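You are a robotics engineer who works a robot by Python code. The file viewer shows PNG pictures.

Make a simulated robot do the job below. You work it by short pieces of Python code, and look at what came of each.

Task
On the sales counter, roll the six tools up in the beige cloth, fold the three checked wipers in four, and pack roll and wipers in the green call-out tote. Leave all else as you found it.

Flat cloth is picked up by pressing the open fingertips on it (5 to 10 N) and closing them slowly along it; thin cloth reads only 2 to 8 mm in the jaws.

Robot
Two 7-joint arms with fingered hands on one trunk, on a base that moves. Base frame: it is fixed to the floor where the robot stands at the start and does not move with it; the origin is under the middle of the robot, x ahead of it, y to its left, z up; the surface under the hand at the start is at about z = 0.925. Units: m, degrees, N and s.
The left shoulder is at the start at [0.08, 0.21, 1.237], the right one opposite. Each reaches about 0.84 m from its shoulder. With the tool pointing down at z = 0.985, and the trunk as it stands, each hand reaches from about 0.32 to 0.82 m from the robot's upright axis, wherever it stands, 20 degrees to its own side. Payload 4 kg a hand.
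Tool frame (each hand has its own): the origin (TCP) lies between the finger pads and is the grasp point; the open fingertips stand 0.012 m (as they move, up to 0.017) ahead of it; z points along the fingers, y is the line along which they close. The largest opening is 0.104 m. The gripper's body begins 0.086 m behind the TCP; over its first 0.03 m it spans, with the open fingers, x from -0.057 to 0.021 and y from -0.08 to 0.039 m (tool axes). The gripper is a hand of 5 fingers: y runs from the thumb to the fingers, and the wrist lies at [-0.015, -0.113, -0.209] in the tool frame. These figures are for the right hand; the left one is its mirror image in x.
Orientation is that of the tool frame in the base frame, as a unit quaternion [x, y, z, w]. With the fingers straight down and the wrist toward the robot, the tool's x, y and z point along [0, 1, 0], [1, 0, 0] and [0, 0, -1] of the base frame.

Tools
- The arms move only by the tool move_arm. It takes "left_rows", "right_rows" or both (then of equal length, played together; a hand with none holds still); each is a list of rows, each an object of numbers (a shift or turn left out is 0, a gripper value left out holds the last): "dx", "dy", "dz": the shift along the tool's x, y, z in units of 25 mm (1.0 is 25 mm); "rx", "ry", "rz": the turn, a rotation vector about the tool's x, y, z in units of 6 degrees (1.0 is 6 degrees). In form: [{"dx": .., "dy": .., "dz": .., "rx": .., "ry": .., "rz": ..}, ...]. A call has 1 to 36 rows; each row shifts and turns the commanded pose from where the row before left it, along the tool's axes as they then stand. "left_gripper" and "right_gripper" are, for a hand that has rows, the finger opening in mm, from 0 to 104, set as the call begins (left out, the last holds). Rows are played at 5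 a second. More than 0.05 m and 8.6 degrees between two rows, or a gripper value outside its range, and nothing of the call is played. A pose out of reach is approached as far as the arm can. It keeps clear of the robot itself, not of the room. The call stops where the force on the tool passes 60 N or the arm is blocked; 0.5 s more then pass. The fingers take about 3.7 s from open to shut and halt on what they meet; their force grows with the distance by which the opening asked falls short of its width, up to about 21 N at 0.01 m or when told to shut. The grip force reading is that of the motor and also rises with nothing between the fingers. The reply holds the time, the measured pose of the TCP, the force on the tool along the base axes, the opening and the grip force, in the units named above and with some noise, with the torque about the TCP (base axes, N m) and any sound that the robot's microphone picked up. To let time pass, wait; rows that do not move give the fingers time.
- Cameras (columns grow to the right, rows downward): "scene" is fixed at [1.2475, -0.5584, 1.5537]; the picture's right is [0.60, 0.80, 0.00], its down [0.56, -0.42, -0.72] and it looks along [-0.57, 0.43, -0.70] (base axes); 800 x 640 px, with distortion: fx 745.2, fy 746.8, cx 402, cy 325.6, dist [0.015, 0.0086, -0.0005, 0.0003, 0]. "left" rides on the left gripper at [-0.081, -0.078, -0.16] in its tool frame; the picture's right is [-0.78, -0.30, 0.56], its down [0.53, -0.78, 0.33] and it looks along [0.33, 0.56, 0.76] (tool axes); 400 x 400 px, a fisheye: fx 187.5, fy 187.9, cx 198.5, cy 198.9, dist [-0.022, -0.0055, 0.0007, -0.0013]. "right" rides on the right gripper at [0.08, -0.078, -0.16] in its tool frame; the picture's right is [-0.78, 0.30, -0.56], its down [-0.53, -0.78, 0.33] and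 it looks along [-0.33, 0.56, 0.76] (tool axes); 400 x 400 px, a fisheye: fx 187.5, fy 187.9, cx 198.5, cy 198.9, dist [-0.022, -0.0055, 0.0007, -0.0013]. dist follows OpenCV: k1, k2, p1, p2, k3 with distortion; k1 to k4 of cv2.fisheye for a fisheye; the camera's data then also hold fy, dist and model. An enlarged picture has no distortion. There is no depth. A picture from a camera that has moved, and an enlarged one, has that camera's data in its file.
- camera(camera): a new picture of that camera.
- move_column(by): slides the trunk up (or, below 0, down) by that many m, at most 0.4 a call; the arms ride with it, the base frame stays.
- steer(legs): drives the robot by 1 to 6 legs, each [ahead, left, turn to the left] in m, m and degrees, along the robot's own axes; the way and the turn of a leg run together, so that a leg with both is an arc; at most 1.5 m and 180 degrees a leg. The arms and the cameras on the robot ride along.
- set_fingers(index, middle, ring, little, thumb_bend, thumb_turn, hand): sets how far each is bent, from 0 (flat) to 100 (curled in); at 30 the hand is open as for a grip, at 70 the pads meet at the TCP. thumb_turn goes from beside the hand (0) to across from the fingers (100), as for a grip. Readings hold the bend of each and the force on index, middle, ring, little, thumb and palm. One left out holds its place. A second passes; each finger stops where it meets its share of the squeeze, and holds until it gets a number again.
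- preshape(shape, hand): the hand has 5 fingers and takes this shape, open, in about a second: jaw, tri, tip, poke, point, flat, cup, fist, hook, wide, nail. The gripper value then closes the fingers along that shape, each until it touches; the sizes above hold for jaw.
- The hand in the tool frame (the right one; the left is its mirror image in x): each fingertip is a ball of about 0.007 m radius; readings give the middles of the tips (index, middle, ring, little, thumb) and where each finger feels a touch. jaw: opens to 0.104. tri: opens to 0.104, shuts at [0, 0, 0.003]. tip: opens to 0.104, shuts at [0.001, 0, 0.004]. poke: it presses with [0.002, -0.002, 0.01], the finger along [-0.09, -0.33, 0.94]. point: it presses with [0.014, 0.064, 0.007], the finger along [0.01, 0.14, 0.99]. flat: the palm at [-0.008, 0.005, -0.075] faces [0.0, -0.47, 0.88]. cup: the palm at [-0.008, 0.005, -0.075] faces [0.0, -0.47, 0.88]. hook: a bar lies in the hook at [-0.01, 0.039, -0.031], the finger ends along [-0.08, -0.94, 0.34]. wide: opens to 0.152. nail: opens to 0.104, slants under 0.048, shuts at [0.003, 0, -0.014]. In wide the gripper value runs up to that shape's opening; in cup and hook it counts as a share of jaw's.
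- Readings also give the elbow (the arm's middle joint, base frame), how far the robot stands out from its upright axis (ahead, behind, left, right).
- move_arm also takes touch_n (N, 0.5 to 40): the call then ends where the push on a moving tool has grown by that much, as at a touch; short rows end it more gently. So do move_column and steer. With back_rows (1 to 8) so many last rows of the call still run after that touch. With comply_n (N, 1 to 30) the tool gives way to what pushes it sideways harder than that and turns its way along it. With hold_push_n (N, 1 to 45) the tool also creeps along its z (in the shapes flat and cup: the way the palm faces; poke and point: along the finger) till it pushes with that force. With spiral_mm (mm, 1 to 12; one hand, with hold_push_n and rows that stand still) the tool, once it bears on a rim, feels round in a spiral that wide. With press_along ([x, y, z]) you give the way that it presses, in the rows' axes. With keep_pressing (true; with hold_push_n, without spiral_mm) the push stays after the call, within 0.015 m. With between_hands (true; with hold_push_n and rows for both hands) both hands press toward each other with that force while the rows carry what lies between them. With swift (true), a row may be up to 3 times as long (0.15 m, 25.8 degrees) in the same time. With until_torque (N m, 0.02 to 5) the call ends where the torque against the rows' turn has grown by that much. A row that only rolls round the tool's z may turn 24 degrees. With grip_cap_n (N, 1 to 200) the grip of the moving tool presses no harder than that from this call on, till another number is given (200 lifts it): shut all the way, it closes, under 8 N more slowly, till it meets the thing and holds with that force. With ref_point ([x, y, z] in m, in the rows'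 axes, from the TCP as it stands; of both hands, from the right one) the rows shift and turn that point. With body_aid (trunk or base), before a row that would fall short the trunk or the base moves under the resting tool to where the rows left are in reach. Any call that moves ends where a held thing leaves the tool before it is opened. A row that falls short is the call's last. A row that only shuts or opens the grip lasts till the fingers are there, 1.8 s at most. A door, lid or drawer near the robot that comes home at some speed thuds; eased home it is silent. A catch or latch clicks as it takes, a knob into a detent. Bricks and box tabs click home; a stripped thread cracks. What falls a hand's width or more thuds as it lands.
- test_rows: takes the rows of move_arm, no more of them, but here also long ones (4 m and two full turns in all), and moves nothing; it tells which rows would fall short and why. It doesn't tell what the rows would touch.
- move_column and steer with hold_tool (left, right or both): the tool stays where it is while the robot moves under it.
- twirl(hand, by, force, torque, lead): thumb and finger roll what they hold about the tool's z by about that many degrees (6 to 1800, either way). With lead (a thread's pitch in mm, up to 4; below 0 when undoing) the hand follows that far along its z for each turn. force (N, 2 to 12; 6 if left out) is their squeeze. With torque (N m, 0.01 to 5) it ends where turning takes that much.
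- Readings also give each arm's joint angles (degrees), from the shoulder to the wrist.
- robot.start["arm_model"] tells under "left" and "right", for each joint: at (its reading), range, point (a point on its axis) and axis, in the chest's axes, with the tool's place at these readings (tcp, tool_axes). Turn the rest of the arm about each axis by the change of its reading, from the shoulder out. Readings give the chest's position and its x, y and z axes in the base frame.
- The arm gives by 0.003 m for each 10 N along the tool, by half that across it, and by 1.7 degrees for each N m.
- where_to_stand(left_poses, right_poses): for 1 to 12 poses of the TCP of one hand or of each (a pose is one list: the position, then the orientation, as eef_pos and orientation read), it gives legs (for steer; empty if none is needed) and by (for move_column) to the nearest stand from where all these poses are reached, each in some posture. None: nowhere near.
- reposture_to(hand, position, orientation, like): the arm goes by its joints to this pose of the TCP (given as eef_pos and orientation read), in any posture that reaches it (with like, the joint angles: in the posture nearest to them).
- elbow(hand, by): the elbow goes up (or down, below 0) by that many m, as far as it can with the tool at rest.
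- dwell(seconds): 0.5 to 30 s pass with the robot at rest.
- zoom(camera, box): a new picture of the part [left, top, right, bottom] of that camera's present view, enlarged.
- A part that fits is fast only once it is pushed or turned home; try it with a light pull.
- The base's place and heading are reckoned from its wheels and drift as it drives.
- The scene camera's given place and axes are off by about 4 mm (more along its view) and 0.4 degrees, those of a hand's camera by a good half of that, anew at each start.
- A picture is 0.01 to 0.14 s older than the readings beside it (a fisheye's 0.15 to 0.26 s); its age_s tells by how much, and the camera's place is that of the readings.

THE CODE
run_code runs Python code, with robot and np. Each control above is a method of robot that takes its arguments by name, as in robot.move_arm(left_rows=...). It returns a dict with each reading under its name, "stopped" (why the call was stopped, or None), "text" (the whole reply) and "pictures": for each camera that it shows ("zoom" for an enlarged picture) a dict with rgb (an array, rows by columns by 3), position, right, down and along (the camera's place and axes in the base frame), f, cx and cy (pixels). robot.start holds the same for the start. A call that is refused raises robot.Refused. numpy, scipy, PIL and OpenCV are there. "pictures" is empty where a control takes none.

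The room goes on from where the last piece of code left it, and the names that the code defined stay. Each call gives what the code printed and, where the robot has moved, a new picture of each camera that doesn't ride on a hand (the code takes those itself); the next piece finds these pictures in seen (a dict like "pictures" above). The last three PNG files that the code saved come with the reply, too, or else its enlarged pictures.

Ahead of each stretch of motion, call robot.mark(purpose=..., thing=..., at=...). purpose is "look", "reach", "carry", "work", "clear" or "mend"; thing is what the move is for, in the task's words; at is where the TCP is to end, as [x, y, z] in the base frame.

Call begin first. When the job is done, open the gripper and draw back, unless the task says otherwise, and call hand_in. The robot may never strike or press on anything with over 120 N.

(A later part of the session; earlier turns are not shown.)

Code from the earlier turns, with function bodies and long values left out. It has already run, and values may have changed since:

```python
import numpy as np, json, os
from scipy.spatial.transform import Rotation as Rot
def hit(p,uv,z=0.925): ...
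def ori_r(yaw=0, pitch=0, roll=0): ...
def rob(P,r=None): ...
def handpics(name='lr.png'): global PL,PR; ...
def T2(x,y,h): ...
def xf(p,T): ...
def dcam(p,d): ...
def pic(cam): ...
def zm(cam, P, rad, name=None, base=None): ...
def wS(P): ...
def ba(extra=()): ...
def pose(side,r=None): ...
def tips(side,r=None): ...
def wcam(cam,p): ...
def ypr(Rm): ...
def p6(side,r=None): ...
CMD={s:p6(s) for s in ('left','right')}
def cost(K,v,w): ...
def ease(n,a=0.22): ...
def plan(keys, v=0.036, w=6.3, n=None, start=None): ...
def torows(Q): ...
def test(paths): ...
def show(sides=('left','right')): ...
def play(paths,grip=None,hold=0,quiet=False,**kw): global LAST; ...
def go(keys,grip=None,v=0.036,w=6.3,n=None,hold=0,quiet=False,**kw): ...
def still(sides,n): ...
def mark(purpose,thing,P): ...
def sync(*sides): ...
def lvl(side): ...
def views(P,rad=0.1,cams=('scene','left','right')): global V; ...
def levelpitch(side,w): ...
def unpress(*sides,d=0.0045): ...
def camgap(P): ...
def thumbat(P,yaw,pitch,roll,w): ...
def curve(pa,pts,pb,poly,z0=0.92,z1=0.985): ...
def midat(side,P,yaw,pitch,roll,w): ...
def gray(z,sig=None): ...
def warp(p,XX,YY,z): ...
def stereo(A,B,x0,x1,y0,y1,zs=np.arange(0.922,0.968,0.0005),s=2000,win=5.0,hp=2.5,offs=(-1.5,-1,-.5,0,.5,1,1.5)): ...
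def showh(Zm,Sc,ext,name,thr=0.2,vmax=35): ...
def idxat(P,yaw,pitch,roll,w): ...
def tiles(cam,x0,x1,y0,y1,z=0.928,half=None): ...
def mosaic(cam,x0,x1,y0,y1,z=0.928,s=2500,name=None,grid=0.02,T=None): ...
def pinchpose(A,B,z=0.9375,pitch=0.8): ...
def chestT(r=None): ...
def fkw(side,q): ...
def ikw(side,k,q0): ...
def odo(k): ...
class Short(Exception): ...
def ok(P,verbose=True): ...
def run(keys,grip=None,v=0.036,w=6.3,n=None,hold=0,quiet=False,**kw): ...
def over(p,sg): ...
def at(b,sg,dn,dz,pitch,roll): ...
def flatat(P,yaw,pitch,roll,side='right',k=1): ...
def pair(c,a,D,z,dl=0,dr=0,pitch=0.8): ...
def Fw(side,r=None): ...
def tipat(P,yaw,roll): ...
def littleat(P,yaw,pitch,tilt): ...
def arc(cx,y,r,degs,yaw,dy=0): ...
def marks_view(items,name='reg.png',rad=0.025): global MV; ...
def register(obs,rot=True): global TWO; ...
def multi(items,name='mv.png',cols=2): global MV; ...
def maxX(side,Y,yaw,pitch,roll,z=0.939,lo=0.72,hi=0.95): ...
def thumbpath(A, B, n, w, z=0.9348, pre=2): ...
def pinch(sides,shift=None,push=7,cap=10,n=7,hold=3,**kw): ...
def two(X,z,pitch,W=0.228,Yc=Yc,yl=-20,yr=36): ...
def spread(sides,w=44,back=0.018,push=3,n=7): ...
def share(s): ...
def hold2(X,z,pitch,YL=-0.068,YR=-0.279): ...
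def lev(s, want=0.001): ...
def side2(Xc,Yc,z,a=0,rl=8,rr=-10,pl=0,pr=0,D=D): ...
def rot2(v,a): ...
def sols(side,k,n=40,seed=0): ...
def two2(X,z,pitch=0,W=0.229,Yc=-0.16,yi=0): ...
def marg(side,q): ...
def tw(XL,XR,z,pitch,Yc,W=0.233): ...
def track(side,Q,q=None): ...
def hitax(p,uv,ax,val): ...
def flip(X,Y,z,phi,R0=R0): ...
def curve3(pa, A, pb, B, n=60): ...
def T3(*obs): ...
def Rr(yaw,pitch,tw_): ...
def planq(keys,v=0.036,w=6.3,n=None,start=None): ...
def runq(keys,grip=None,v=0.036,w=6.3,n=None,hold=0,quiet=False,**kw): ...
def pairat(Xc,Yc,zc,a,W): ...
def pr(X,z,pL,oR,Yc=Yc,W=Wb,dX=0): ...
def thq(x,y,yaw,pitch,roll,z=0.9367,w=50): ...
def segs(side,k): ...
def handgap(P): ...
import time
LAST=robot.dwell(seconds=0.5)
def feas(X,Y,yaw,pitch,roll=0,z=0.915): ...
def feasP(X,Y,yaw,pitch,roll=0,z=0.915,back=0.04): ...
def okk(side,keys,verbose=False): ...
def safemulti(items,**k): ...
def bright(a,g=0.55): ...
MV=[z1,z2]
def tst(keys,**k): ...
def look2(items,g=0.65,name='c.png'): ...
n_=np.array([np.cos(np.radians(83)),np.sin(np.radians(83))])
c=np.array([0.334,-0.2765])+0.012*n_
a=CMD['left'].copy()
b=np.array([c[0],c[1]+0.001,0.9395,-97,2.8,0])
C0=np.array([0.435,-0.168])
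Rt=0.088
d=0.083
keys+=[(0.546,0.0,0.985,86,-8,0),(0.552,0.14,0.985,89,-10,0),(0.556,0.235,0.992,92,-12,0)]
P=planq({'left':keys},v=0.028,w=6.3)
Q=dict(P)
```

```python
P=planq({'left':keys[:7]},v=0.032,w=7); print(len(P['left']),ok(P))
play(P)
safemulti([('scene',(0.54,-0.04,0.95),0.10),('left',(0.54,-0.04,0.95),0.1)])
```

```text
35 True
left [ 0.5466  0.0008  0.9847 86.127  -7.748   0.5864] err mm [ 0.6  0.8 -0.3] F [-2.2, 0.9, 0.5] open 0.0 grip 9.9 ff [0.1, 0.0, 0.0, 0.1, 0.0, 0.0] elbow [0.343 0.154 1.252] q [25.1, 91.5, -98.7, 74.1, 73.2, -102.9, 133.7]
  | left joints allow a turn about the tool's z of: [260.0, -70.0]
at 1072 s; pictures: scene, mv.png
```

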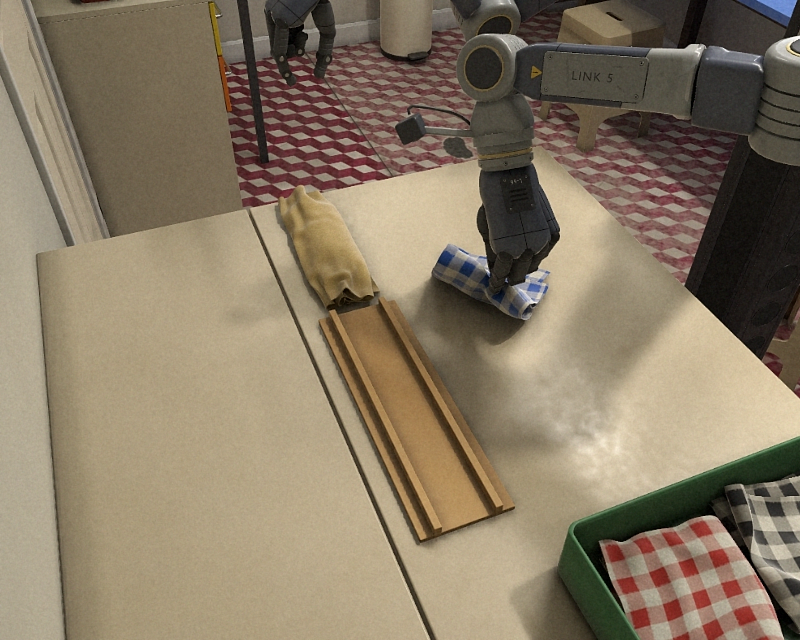

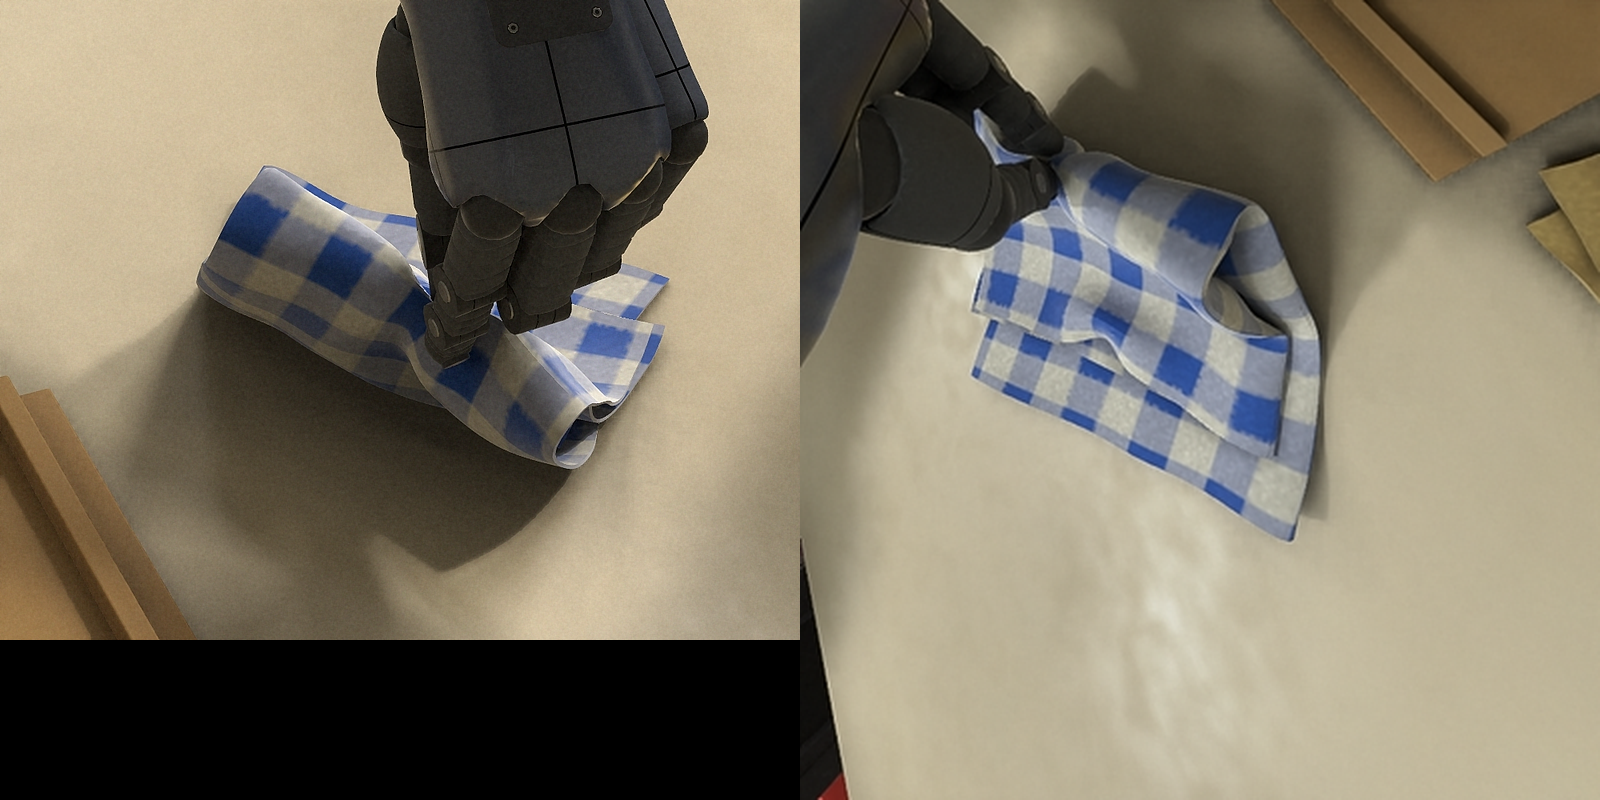

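```python
for nm,uv,z in [('L3 open',(173,378),0.928),('tube2 end',(492,542),0.932),('L1 open',(178,308),0.934),('tube1 end',(478,450),0.94)]: print(nm,np.round(hit(MV[1],uv,z),3))
print('spine +X end',T3((197,285),(1255,203)),'curl',T3((268,167),(1205,300)))
print('spine -X end',T3((570,468),(975,110)), 'L3',T3((668,278),(973,378)),'L2',T3((664,325),(972,312)))
```

```text
L3 open [ 0.436 -0.051  0.928]
tube2 end [ 0.54  -0.14   0.932]
L1 open [ 0.457 -0.026  0.934]
tube1 end [ 0.554 -0.115  0.94 ]
spine +X end (array([ 0.6017, -0.0507,  0.975 ]), array([3.3, 3.3])) curl (array([ 0.5769, -0.0654,  1.0017]), array([0.2, 0.2]))
spine -X end (array([0.5206, 0.0436, 0.9586]), array([6., 6.])) L3 (array([ 0.4351, -0.0512,  0.9273]), array([0.2, 0.2])) L2 (array([ 0.4515, -0.0262,  0.9319]), array([0.1, 0.1]))
at 1072 s; pictures: none, as the robot has not moved
```

```python
P=planq({'left':[(0.546,0.06,1.0,92,-14,0),(0.548,0.15,1.005,97,-18,0),(0.552,0.245,1.008,100,-20,0)]},v=0.026); print(len(P['left']),ok(P))
if ok(P):
    play(P); time.sleep(0.5)
    safemulti([('scene',(0.54,0.2,0.96),0.10),('left',(0.54,0.2,0.96),0.1)])
```

```text
13 True
left [  0.5525   0.2462   1.0091 100.1475 -19.4861   0.3545] err mm [0.5 1.2 1.1] F [-0.1, -0.2, -1.3] open 0.0 grip 10.6 ff [0.0, 0.0, 0.0, 0.0, 0.0, 0.0] elbow [0.246 0.26  1.258] q [52.7, 93.2, -94.0, 59.2, 78.0, -93.3, 106.3]
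  | left joints allow a turn about the tool's z of: [160.0, -50.0]
at 1075 s; pictures: scene, mv.png
```

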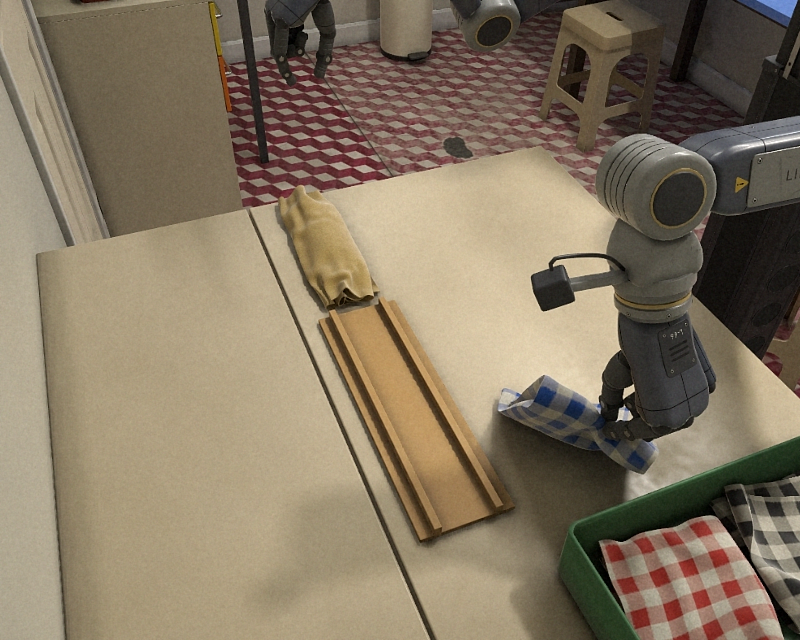

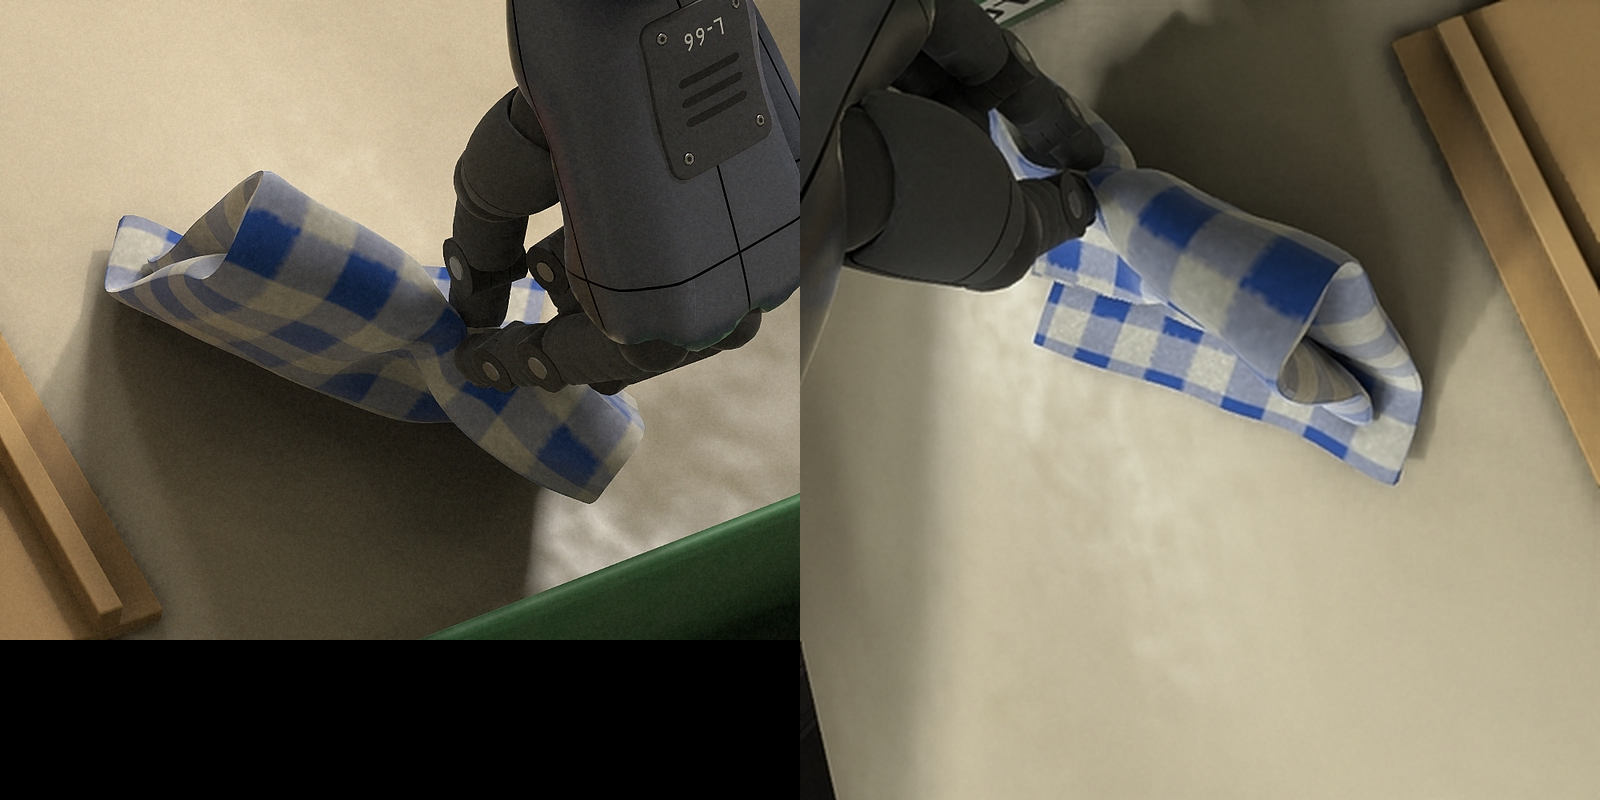

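```python
for nm,uv,z in [('L3 open',(235,345),0.928),('tube2 end',(598,485),0.932),('L1 open',(235,272),0.934)]: print(nm,np.round(hit(MV[1],uv,z),3))
print('apex +X',T3((265,172),(1278,385)),'front',T3((225,260),(1350,262)),'low',T3((106,288),(1421,388)))
print('spine -X end',T3((640,425),(993,112)),T3((597,502),(1095,112)))
print(tips('left')[[0,4]],p6('left'))
```

```text
L3 open [0.469 0.183 0.928]
tube2 end [0.589 0.115 0.932]
L1 open [0.483 0.212 0.934]
apex +X (array([0.5916, 0.187 , 1.033 ]), array([0.3, 0.3])) front (array([0.614 , 0.2061, 1.0258]), array([0.6, 0.6])) low (array([0.6099, 0.1461, 0.9435]), array([1.1, 1.1]))
spine -X end (array([0.5155, 0.2731, 0.9856]), array([2., 2.])) (array([0.5255, 0.2678, 0.944 ]), array([11., 11.]))
[[0.5537 0.2492 1.0037]
 [0.548  0.237  1.0092]] [  0.5525   0.2462   1.0091 100.1475 -19.4861   0.3545]
at 1075 s; pictures: none, as the robot has not moved
```

```python
def Rt(yaw,tY,tX=0): return ypr(Rot.from_euler('y',-tX,degrees=True).as_matrix()@Rot.from_euler('x',-tY,degrees=True).as_matrix()@ori_r(yaw,0,0))
print(np.round(ori_r(*Rt(90,20,10))[:,2],2))
def K_(x,y,z,yaw,tY,tX): return np.r_[x,y,z,Rt(yaw,tY,tX)]
for yaw,tX,X in [(128,0,0.552),(128,8,0.552),(128,15,0.552),(125,12,0.548),(122,20,0.548)]:
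    keys=[K_(X,0.272,1.035,yaw,15,tX*0.3),K_(X,0.325,1.036,yaw,18,tX*0.6),K_(X,0.39,1.02,yaw,15,tX),K_(X,0.43,0.995,yaw,10,tX),K_(X,0.445,0.972,yaw,5,tX)]
    print(yaw,tX,X,ok(planq({'left':keys},v=0.018),False))
```

```text
[ 0.16 -0.34 -0.93]
128 0 0.552 False
128 8 0.552 False
128 15 0.552 True
125 12 0.548 True
122 20 0.548 True
at 1075 s; pictures: scene
```

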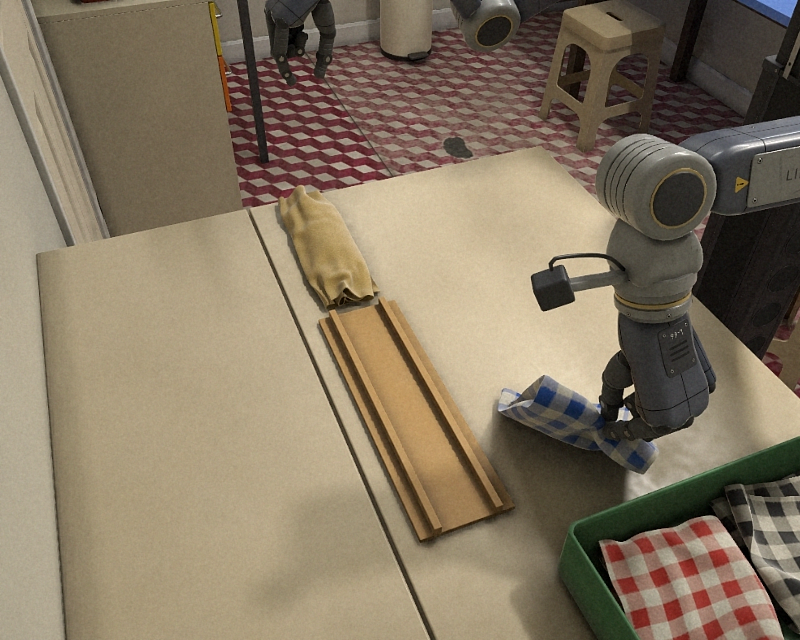

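```python
P=planq({'left':[K_(0.548,0.258,1.02,116,17,0),K_(0.546,0.275,1.034,130,16,0)]},v=0.012,w=4.5); print(len(P['left']),ok(P))
if ok(P):
    play(P); time.sleep(0.8); print(tips('left')[[0,4]])
    safemulti([('scene',(0.55,0.24,0.98),0.10),('left',(0.54,0.23,0.97),0.1)])
```

```text
10 True
left [  0.5468   0.2752   1.0354 131.269  -11.6444  10.8092] err mm [0.8 0.2 1.4] F [-0.4, 3.0, -0.9] open 0.0 grip 10.2 ff [0.0, 0.0, 0.0, 0.0, 0.1, 0.1] elbow [0.308 0.204 1.262] q [36.8, 93.9, -95.6, 26.4, 78.3, -111.3, 112.7]
  | left joints allow a turn about the tool's z of: [190.0, -10.0]
[[0.5452 0.2783 1.0302]
 [0.5472 0.265  1.0355]]
at 1078 s; pictures: scene, mv.png
```

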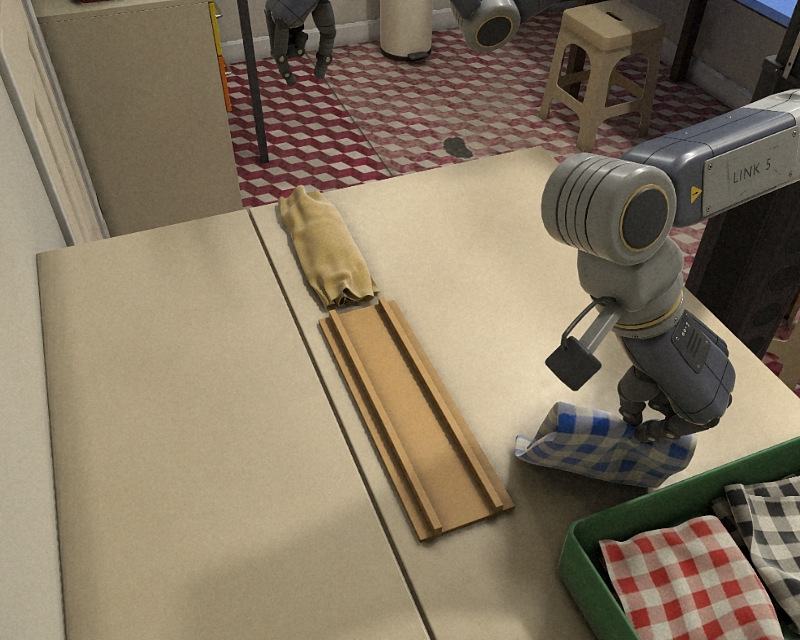

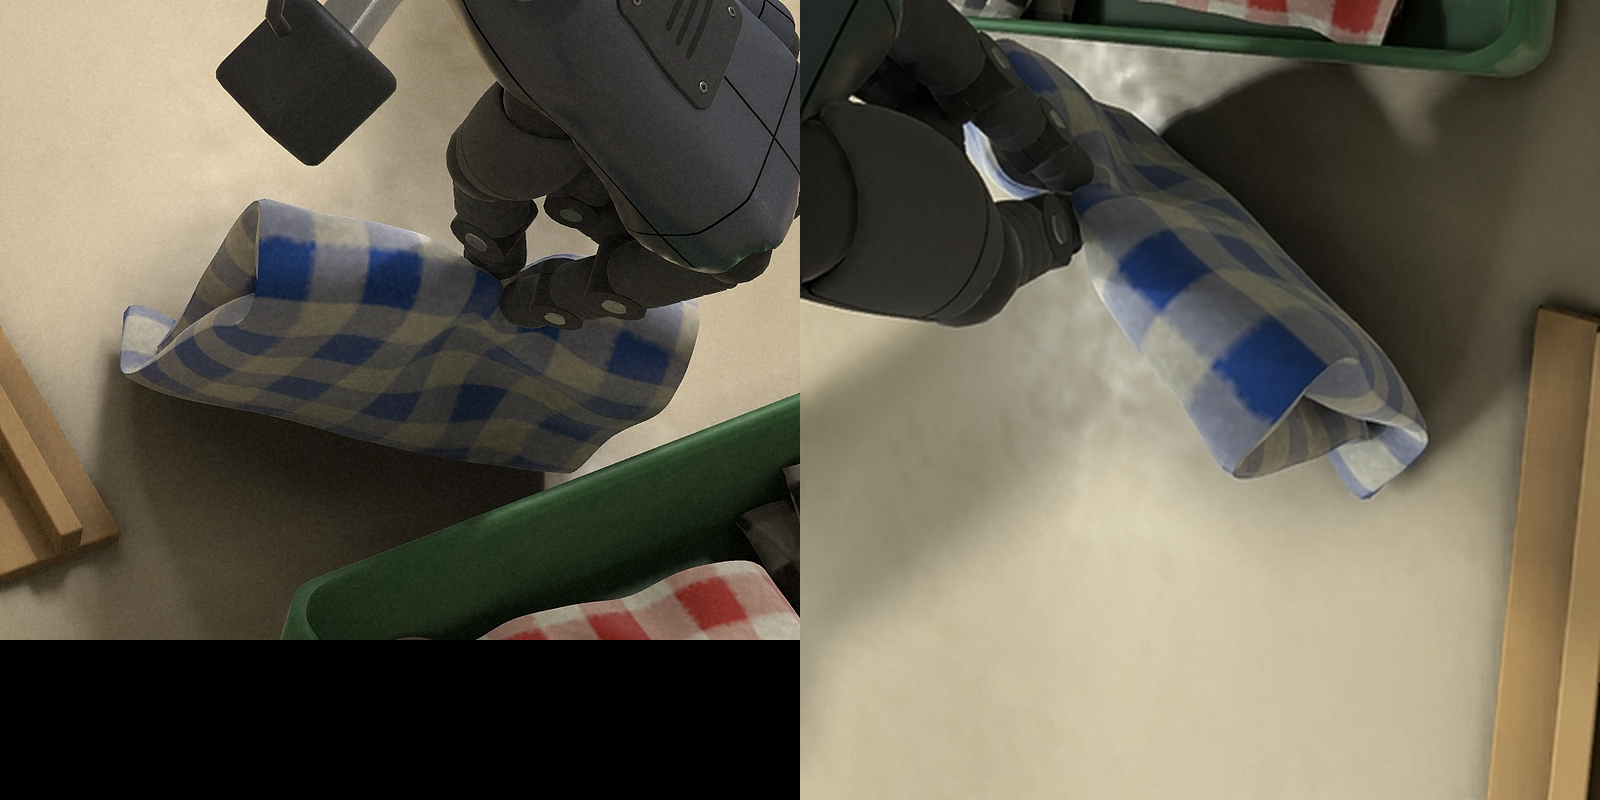

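```python
print('tube2 end',T3((129,306),(1368,497)),'bend',T3((122,370),(1428,440)))
print('apex +X',T3((262,200),(1238,478)))
print('spine -X',T3((697,305),(968,123)))
for z in (0.93,0.945): print('low -X',np.round(hit(MV[0],(570,472),z),3))
```

```text
tube2 end (array([0.6077, 0.1854, 0.9464]), array([1.3, 1.3])) bend (array([0.6227, 0.2096, 0.9503]), array([1.9, 1.9]))
apex +X (array([0.608 , 0.2352, 1.0549]), array([0.1, 0.1]))
spine -X (array([0.4816, 0.2804, 1.004 ]), array([0.3, 0.3]))
low -X [0.503 0.279 0.93 ]
low -X [0.513 0.287 0.945]
at 1078 s; pictures: none, as the robot has not moved
```

```python
keys=[K_(0.55,0.325,1.036,128,18,2),K_(0.55,0.36,1.028,126,17,7),K_(0.548,0.392,1.018,124,15,11)]
P=planq({'left':keys},v=0.014,w=4.5); print(len(P['left']),ok(P))
if ok(P):
    play(P); time.sleep(0.8)
    safemulti([('scene',(0.55,0.33,0.99),0.10),('left',(0.55,0.33,0.99),0.1)])
```

```text
12 True
left [  0.548    0.3926   1.0192 122.6498 -17.9995  -0.9586] err mm [-0.   0.6  1.2] F [1.0, 1.6, 1.3] open 0.0 grip 10.0 ff [0.0, 0.0, 0.0, 0.0, 0.1, 0.0] elbow [0.269 0.242 1.257] q [47.2, 92.5, -95.3, 23.4, 77.0, -92.1, 99.0]
  | left joints allow a turn about the tool's z of: [140.0, 0.0]
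at 1082 s; pictures: scene, mv.png
```

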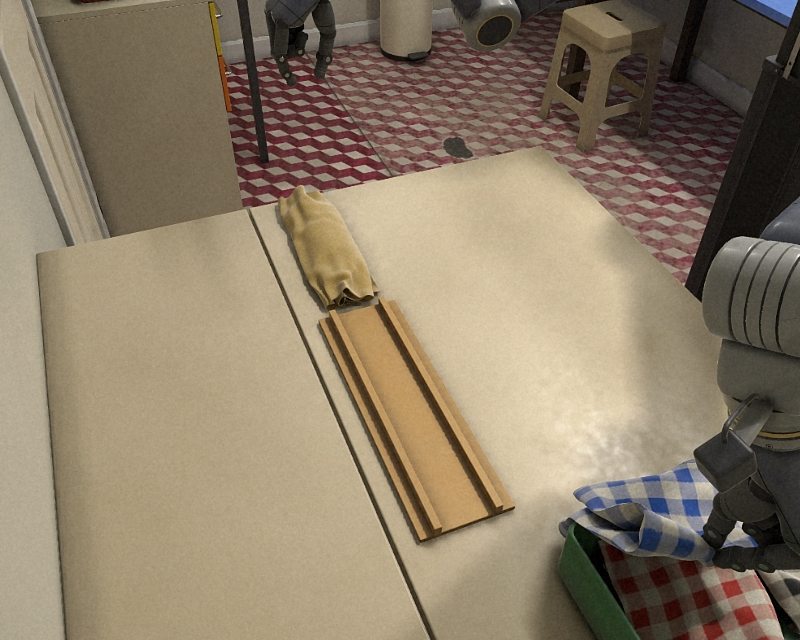

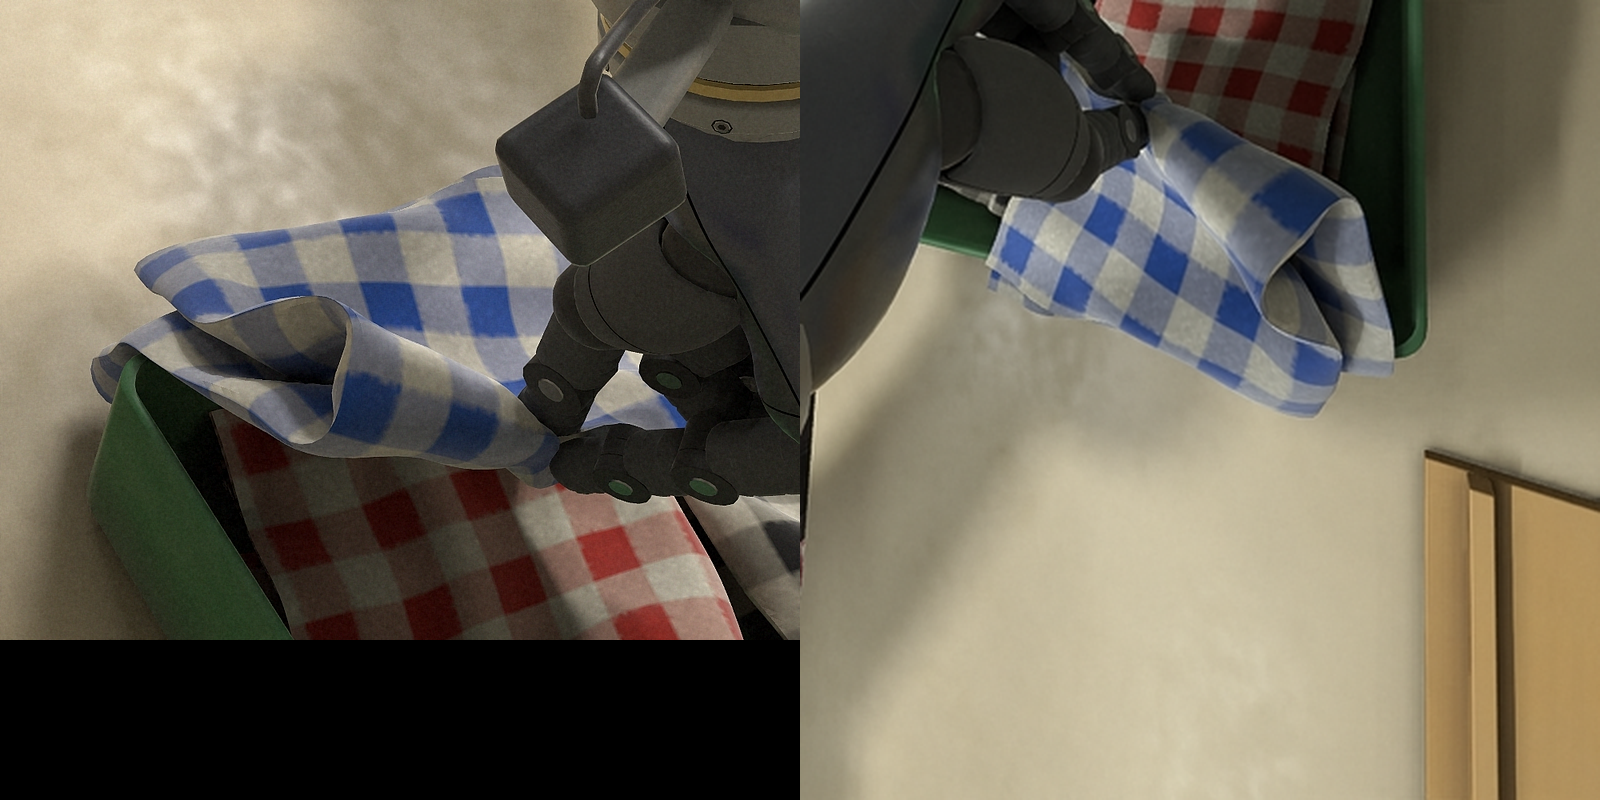

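```python
for tY,tX in [(25,18),(20,18),(20,14),(15,14),(15,18),(10,14)]:
    keys=[K_(0.54,0.425,1.002,124,(15+tY)/2,(11+tX)/2),K_(0.535,0.452,0.98,124,tY,tX)]
    print(tY,tX,ok(planq({'left':keys},v=0.012,w=4),False))
```

```text
25 18 False
20 18 True
20 14 False
15 14 True
15 18 True
10 14 True
at 1086 s; pictures: scene
```

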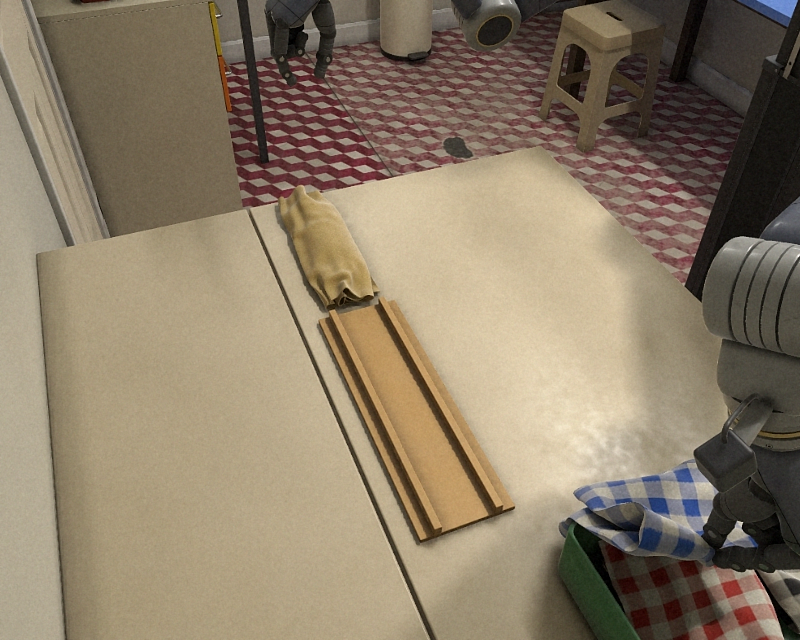

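```python
keys=[K_(0.541,0.425,1.003,125,15,12),K_(0.536,0.455,0.982,126,15,15)]
P=planq({'left':keys},v=0.011,w=4); print(len(P['left']),ok(P))
if ok(P):
    play(P); time.sleep(1.0)
    look2([('scene',(0.55,0.36,0.97),0.10),('left',(0.55,0.38,0.96),0.1)],g=0.8)
```

```text
10 True
left [  0.5348   0.455    0.983  123.127  -20.3671  -4.1838] err mm [-1.2 -0.   1. ] F [0.2, -0.6, 0.6] open 0.0 grip 9.6 ff [0.1, 0.0, 0.0, 0.0, 0.0, 0.1] elbow [0.28  0.233 1.232] q [44.4, 88.0, -92.8, 4.7, 76.2, -82.5, 87.0]
  | left joints allow a turn about the tool's z of: [120.0, 0.0]
at 1093 s; pictures: scene, c.png
```

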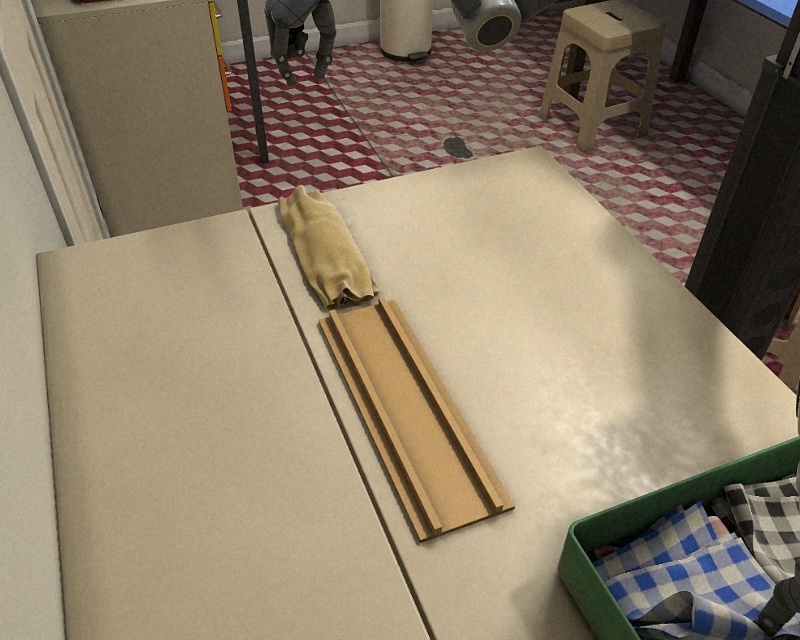

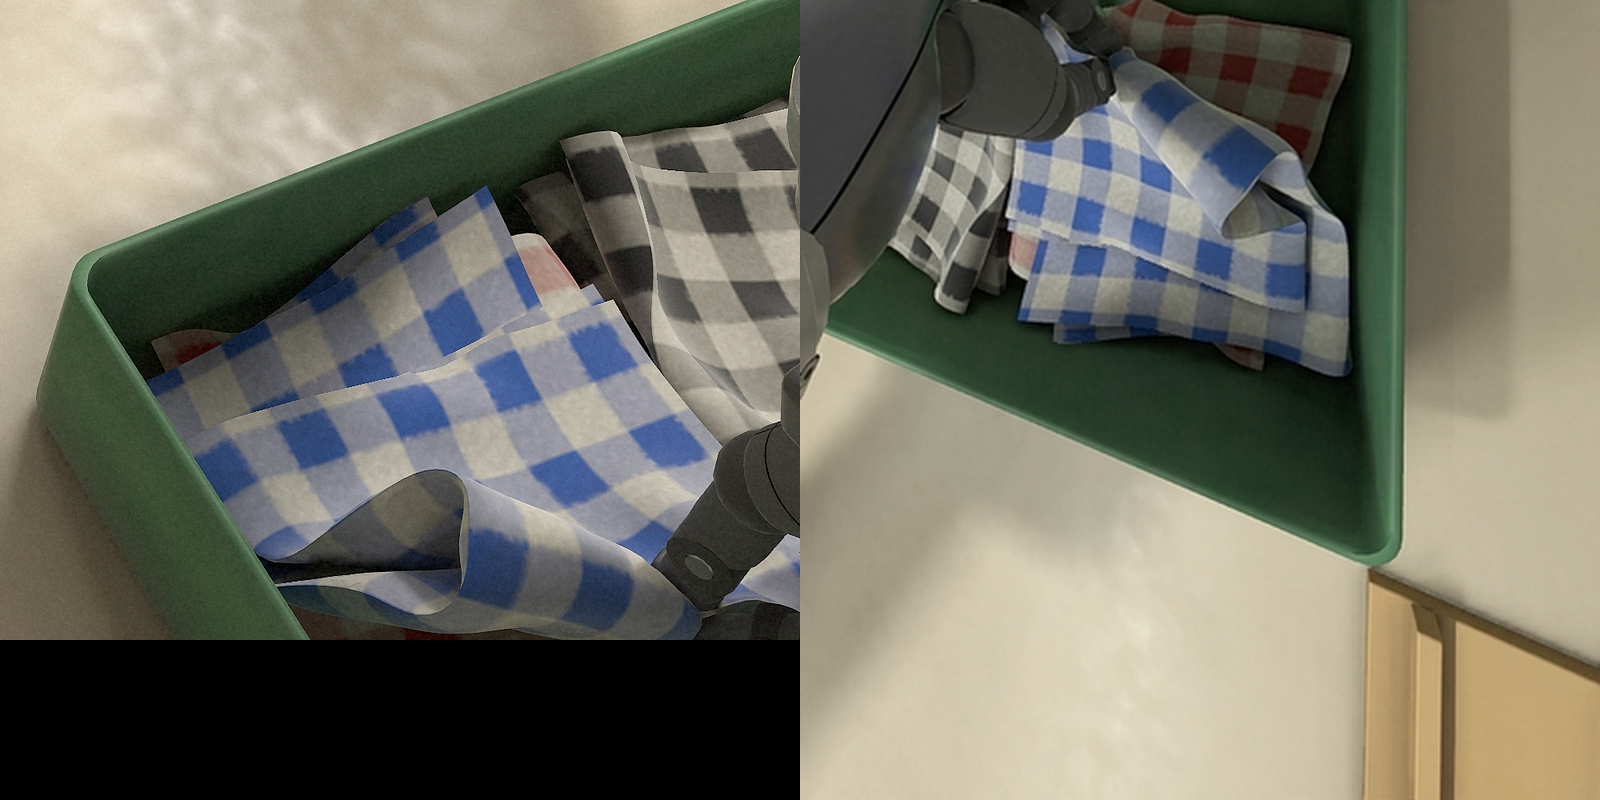

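```python
print('L1',T3((612,300),(1008,217)),'L2',T3((592,285),(1010,230)),'L3',T3((485,186),(1018,320)),'L4',T3((428,197),(1055,343)))
print('apex',T3((445,470),(1228,235)),'front',T3((440,612),(1293,152)))
for nm,uv,z in [('tube1 end',(505,310),0.955),('tube2 end',(550,375),0.95)]: print(nm,np.round(hit(MV[1],uv,z),3))
print('top checks',T3((315,440),(1237,268)),T3((512,378),(1090,215)),T3((572,478),(1095,158)))
```

```text
L1 (array([0.471 , 0.3574, 0.94  ]), array([1.1, 1.1])) L2 (array([0.4726, 0.3509, 0.9394]), array([0.9, 0.9])) L3 (array([0.4868, 0.3159, 0.9494]), array([0.4, 0.4])) L4 (array([0.5097, 0.3163, 0.956 ]), array([0.9, 0.9]))
apex (array([0.5879, 0.4068, 1.011 ]), array([1.7, 1.7])) front (array([0.6057, 0.4328, 1.0031]), array([1.3, 1.3]))
tube1 end [0.614 0.362 0.955]
tube2 end [0.631 0.34  0.95 ]
top checks (array([0.5881, 0.3723, 0.9624]), array([2.2, 2.2])) (array([0.5195, 0.3715, 0.9485]), array([2.3, 2.3])) (array([0.521 , 0.3995, 0.9474]), array([0.5, 0.5]))
at 1093 s; pictures: none, as the robot has not moved
```

```python
P0=planq({'left':[K_(0.537,0.458,0.966,124,14,17)]},n=4); print(ok(P0))
play(P0,quiet=True)
l0=CMD['left'].copy()
P1=planq({'left':[l0+[0,0.0,0.002,0,0,0]]},n=4)
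P2=planq({'left':[K_(0.535,0.458,0.995,120,8,15),K_(0.53,0.43,1.045,108,5,8),K_(0.525,0.385,1.06,95,8,0)]},start={'left':P1['left'][-1]},v=0.025)
P={'left':np.vstack([P1['left'],P2['left'][1:]])}; print(len(P['left']),ok(P))
if ok(P):
    mark('clear','blue checked wiper',P['left'][-1])
    play(P,grip={'left':26}); time.sleep(2.5)
    look2([('scene',(0.55,0.38,0.96),0.09),('left',(0.55,0.39,0.955),0.09)],g=0.8)
```

```text
True
13 True
left [ 0.5249  0.3856  1.0619 95.2551 -7.6589  1.0396] err mm [-0.1  0.6  1.9] F [1.2, -0.8, 0.8] open 0.0271 grip 0.1 ff [0.0, 0.1, 0.0, 0.0, 0.0, 0.0] elbow [0.217 0.273 1.287] q [58.6, 98.5, -96.4, 50.0, 71.3, -89.4, 86.0]
  | left joints allow a turn about the tool's z of: [130.0, -30.0]
at 1102 s; pictures: scene, c.png
```

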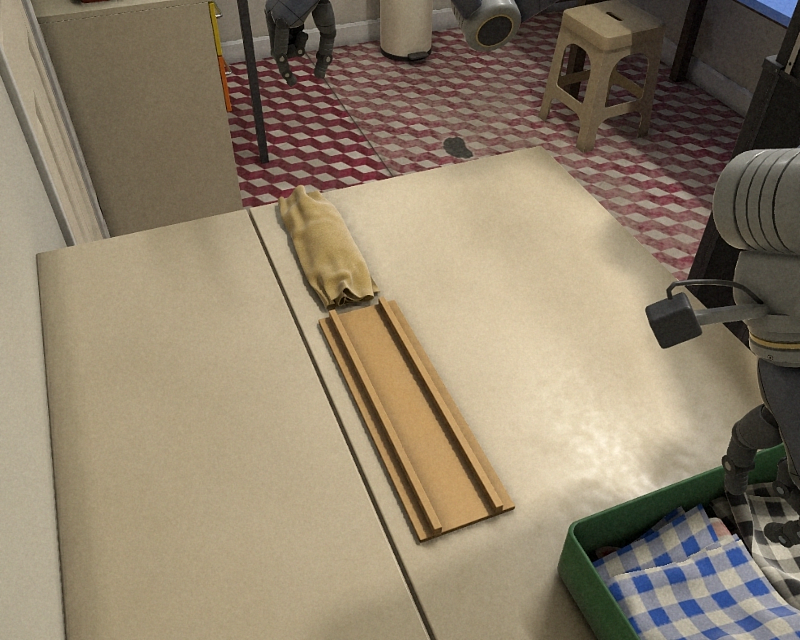

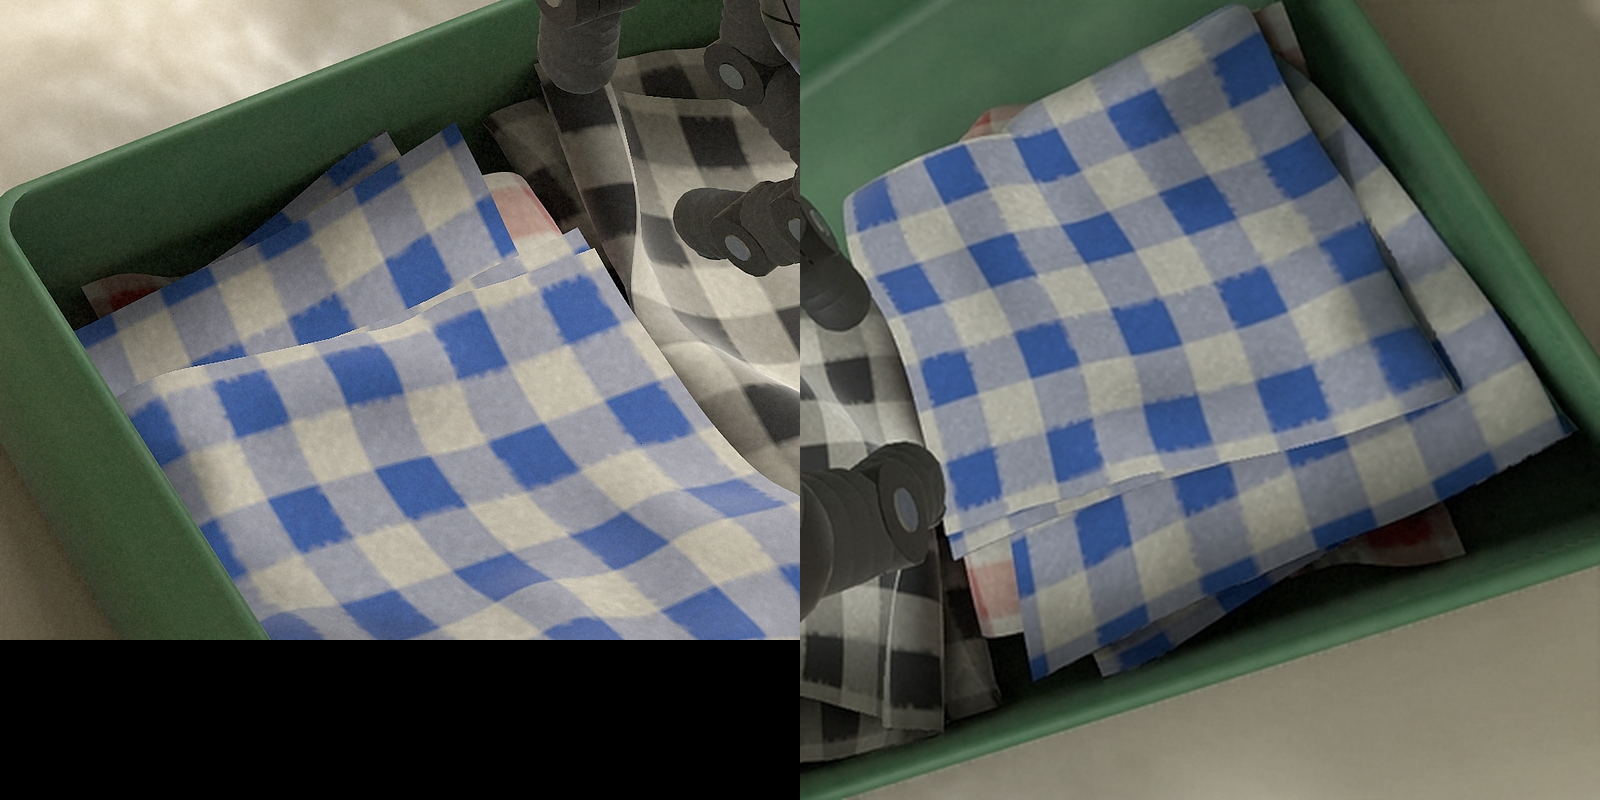

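```python
for nm,a,b in [('strip1',(420,272),(1103,537)),('strip2',(322,320),(1208,490)),('strip3',(378,178),(1123,635)),('strip4',(285,240),(1228,583)),('top a1',(580,310),(975,478)),('top a2',(470,345),(1073,450)),('top a3',(365,372),(1175,425)),('top a4',(253,405),(1293,398)),('top b2',(535,457),(1048,347)),('top b3',(420,487),(1146,327)),('L1',(595,250),(950,535)),('L2',(578,228),(955,560)),('L3',(457,123),(1033,680)),('L4',(385,132),(1103,676))]:
    print(nm,T3(a,b))
print('L1 edge'); curve3(MV[0],[(500,281),(440,312),(380,328),(300,347),(220,365)],MV[1],[(150,535),(230,507),(330,480),(430,460),(520,435),(655,398)])
```

```text
strip1 (array([0.5201, 0.3497, 0.9448]), array([0.1, 0.1]))
strip2 (array([0.5514, 0.3516, 0.9441]), array([0., 0.]))
strip3 (array([0.5172, 0.3256, 0.9509]), array([0.2, 0.2]))
strip4 (array([0.5461, 0.329 , 0.9433]), array([0.3, 0.3]))
top a1 (array([0.494 , 0.376 , 0.9529]), array([0.2, 0.2]))
top a2 (array([0.5237, 0.373 , 0.9499]), array([0.5, 0.5]))
top a3 (array([0.552 , 0.3691, 0.9486]), array([0.4, 0.4]))
top a4 (array([0.5813, 0.365 , 0.9449]), array([0., 0.]))
top b2 (array([0.5279, 0.4024, 0.9494]), array([0.1, 0.1]))
top b3 (array([0.555 , 0.397 , 0.9437]), array([0.3, 0.3]))
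L1 (array([0.4807, 0.3641, 0.9542]), array([0.2, 0.2]))
L2 (array([0.4797, 0.3572, 0.9535]), array([0.2, 0.2]))
L3 (array([0.4921, 0.3224, 0.9582]), array([0.3, 0.3]))
L4 (array([0.5111, 0.3181, 0.9584]), array([0.8, 0.8]))
L1 edge
(500, 281) [([0.509, 0.363, 0.955], [236.0, 505.0])]
(440, 312) [([0.524, 0.362, 0.947], [294.0, 490.0])]
(380, 328) [([0.54, 0.36, 0.946], [353.0, 475.0])]
(300, 347) [([0.561, 0.356, 0.945], [435.0, 459.0])]
(220, 365) [([0.584, 0.354, 0.948], [523.0, 434.0])]
at 1102 s; pictures: none, as the robot has not moved
```

```python
def thumb_pose(Pt,o,w): return thumbat(np.array(Pt,float),o[0],o[1],o[2],w)
o=Rt(52,10,27); Rm=ori_r(*o); print(np.round(o,1),'y',np.round(Rm[:,1],2),'z',np.round(Rm[:,2],2))
k1=thumb_pose((0.509,0.344,0.9455),o,32); print(np.round(k1,3))
pts,rad=segs('left',k1); print(np.round(np.c_[pts,rad],3))
print('index',np.round(k1[:3]+Rm@np.array([0,0.023,0.004]),4))
for h in (0.03,0.047,0.06): print('thumb link',np.round(k1[:3]+Rm@np.array([0,-0.023-0.25*h,0.003-h]),3))
P=planq({'left':[k1+[-0.004,0.004,0.04,0,0,0],k1+[0,0,0.012,0,0,0]]},v=0.02); print(len(P['left']),ok(P))
```

```text
[ 51.8   9.1 -27.3] y [0.61 0.78 0.16] z [ 0.45 -0.17 -0.88]
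[  0.522   0.362   0.952  51.8     9.067 -27.306]
[[0.522 0.362 0.952 0.012]
 [0.527 0.391 0.983 0.012]
 [0.496 0.403 1.01  0.022]
 [0.472 0.416 1.007 0.02 ]
 [0.481 0.348 0.991 0.018]
 [0.444 0.367 1.037 0.035]
 [0.392 0.342 1.078 0.04 ]
 [0.35  0.32  1.11  0.048]
 [0.455 0.281 1.116 0.025]
 [0.428 0.304 1.097 0.012]]
index [0.5376 0.3795 0.9517]
thumb link [0.491 0.343 0.97 ]
thumb link [0.481 0.343 0.985]
thumb link [0.473 0.343 0.996]
15 True
at 1102 s; pictures: scene
```

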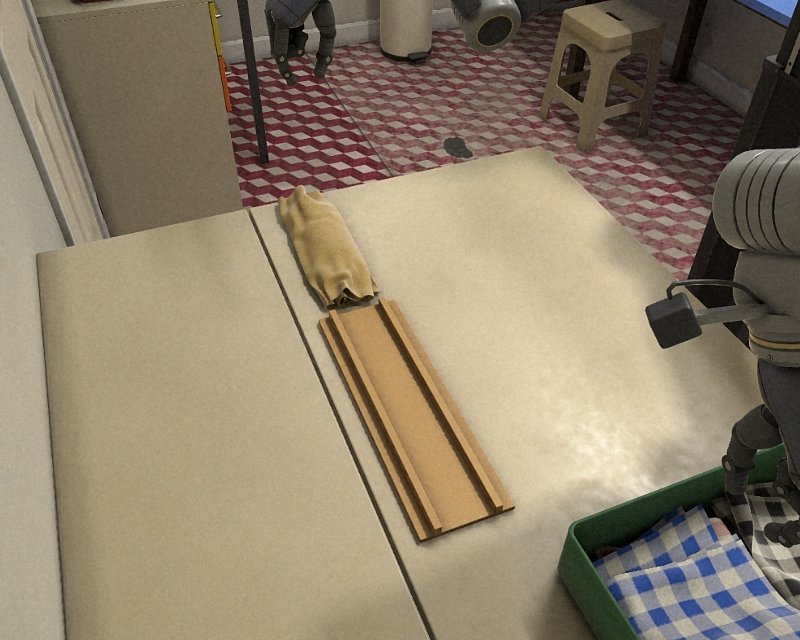

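```python
o=Rt(52,7,33); Rm=ori_r(*o); k1=thumb_pose((0.509,0.3445,0.9455),o,32); print(np.round(k1,3),'index',np.round(k1[:3]+Rm@np.array([0,0.023,0.004]),4))
P=planq({'left':[k1+[-0.004,0.006,0.045,0,0,0],k1+[0,0.001,0.014,0,0,0]]},v=0.02); assert ok(P)
mark('mend','blue checked wiper',k1)
play(P,grip={'left':32},quiet=True)
t=tips('left'); err=t[4]-np.array([0.509,0.3455,0.9595]); print('err',np.round(err,4))
k1c=k1.copy(); k1c[:3]-=err
runq({'left':[k1c]},v=0.006,hold=1,touch_n=6); print(tips('left')[[0,4]])
look2([('scene',(0.525,0.36,0.955),0.05),('left',(0.525,0.36,0.95),0.055)],g=0.8)
```

```text
[  0.521   0.363   0.954  53.982  14.76  -30.591] index [0.5358 0.3803 0.9562]
err [-0.0003  0.0002  0.0014]
left [  0.5204   0.3641   0.9548  54.0909  14.8215 -30.0278] err mm [-0.4  1.4  2.5] F [-1.2, 2.0, -0.4] open 0.0317 grip 0.0 ff [0.1, 0.0, 0.0, 0.0, 0.1, 0.1] elbow [0.036 0.291 1.144] q [95.0, 70.5, -99.4, 84.6, 32.2, -27.1, 80.3]
  | left joints allow a turn about the tool's z of: [120.0, -160.0]
[[0.536  0.3812 0.957 ]
 [0.5088 0.3451 0.9459]]
at 1107 s; pictures: scene, c.png
```

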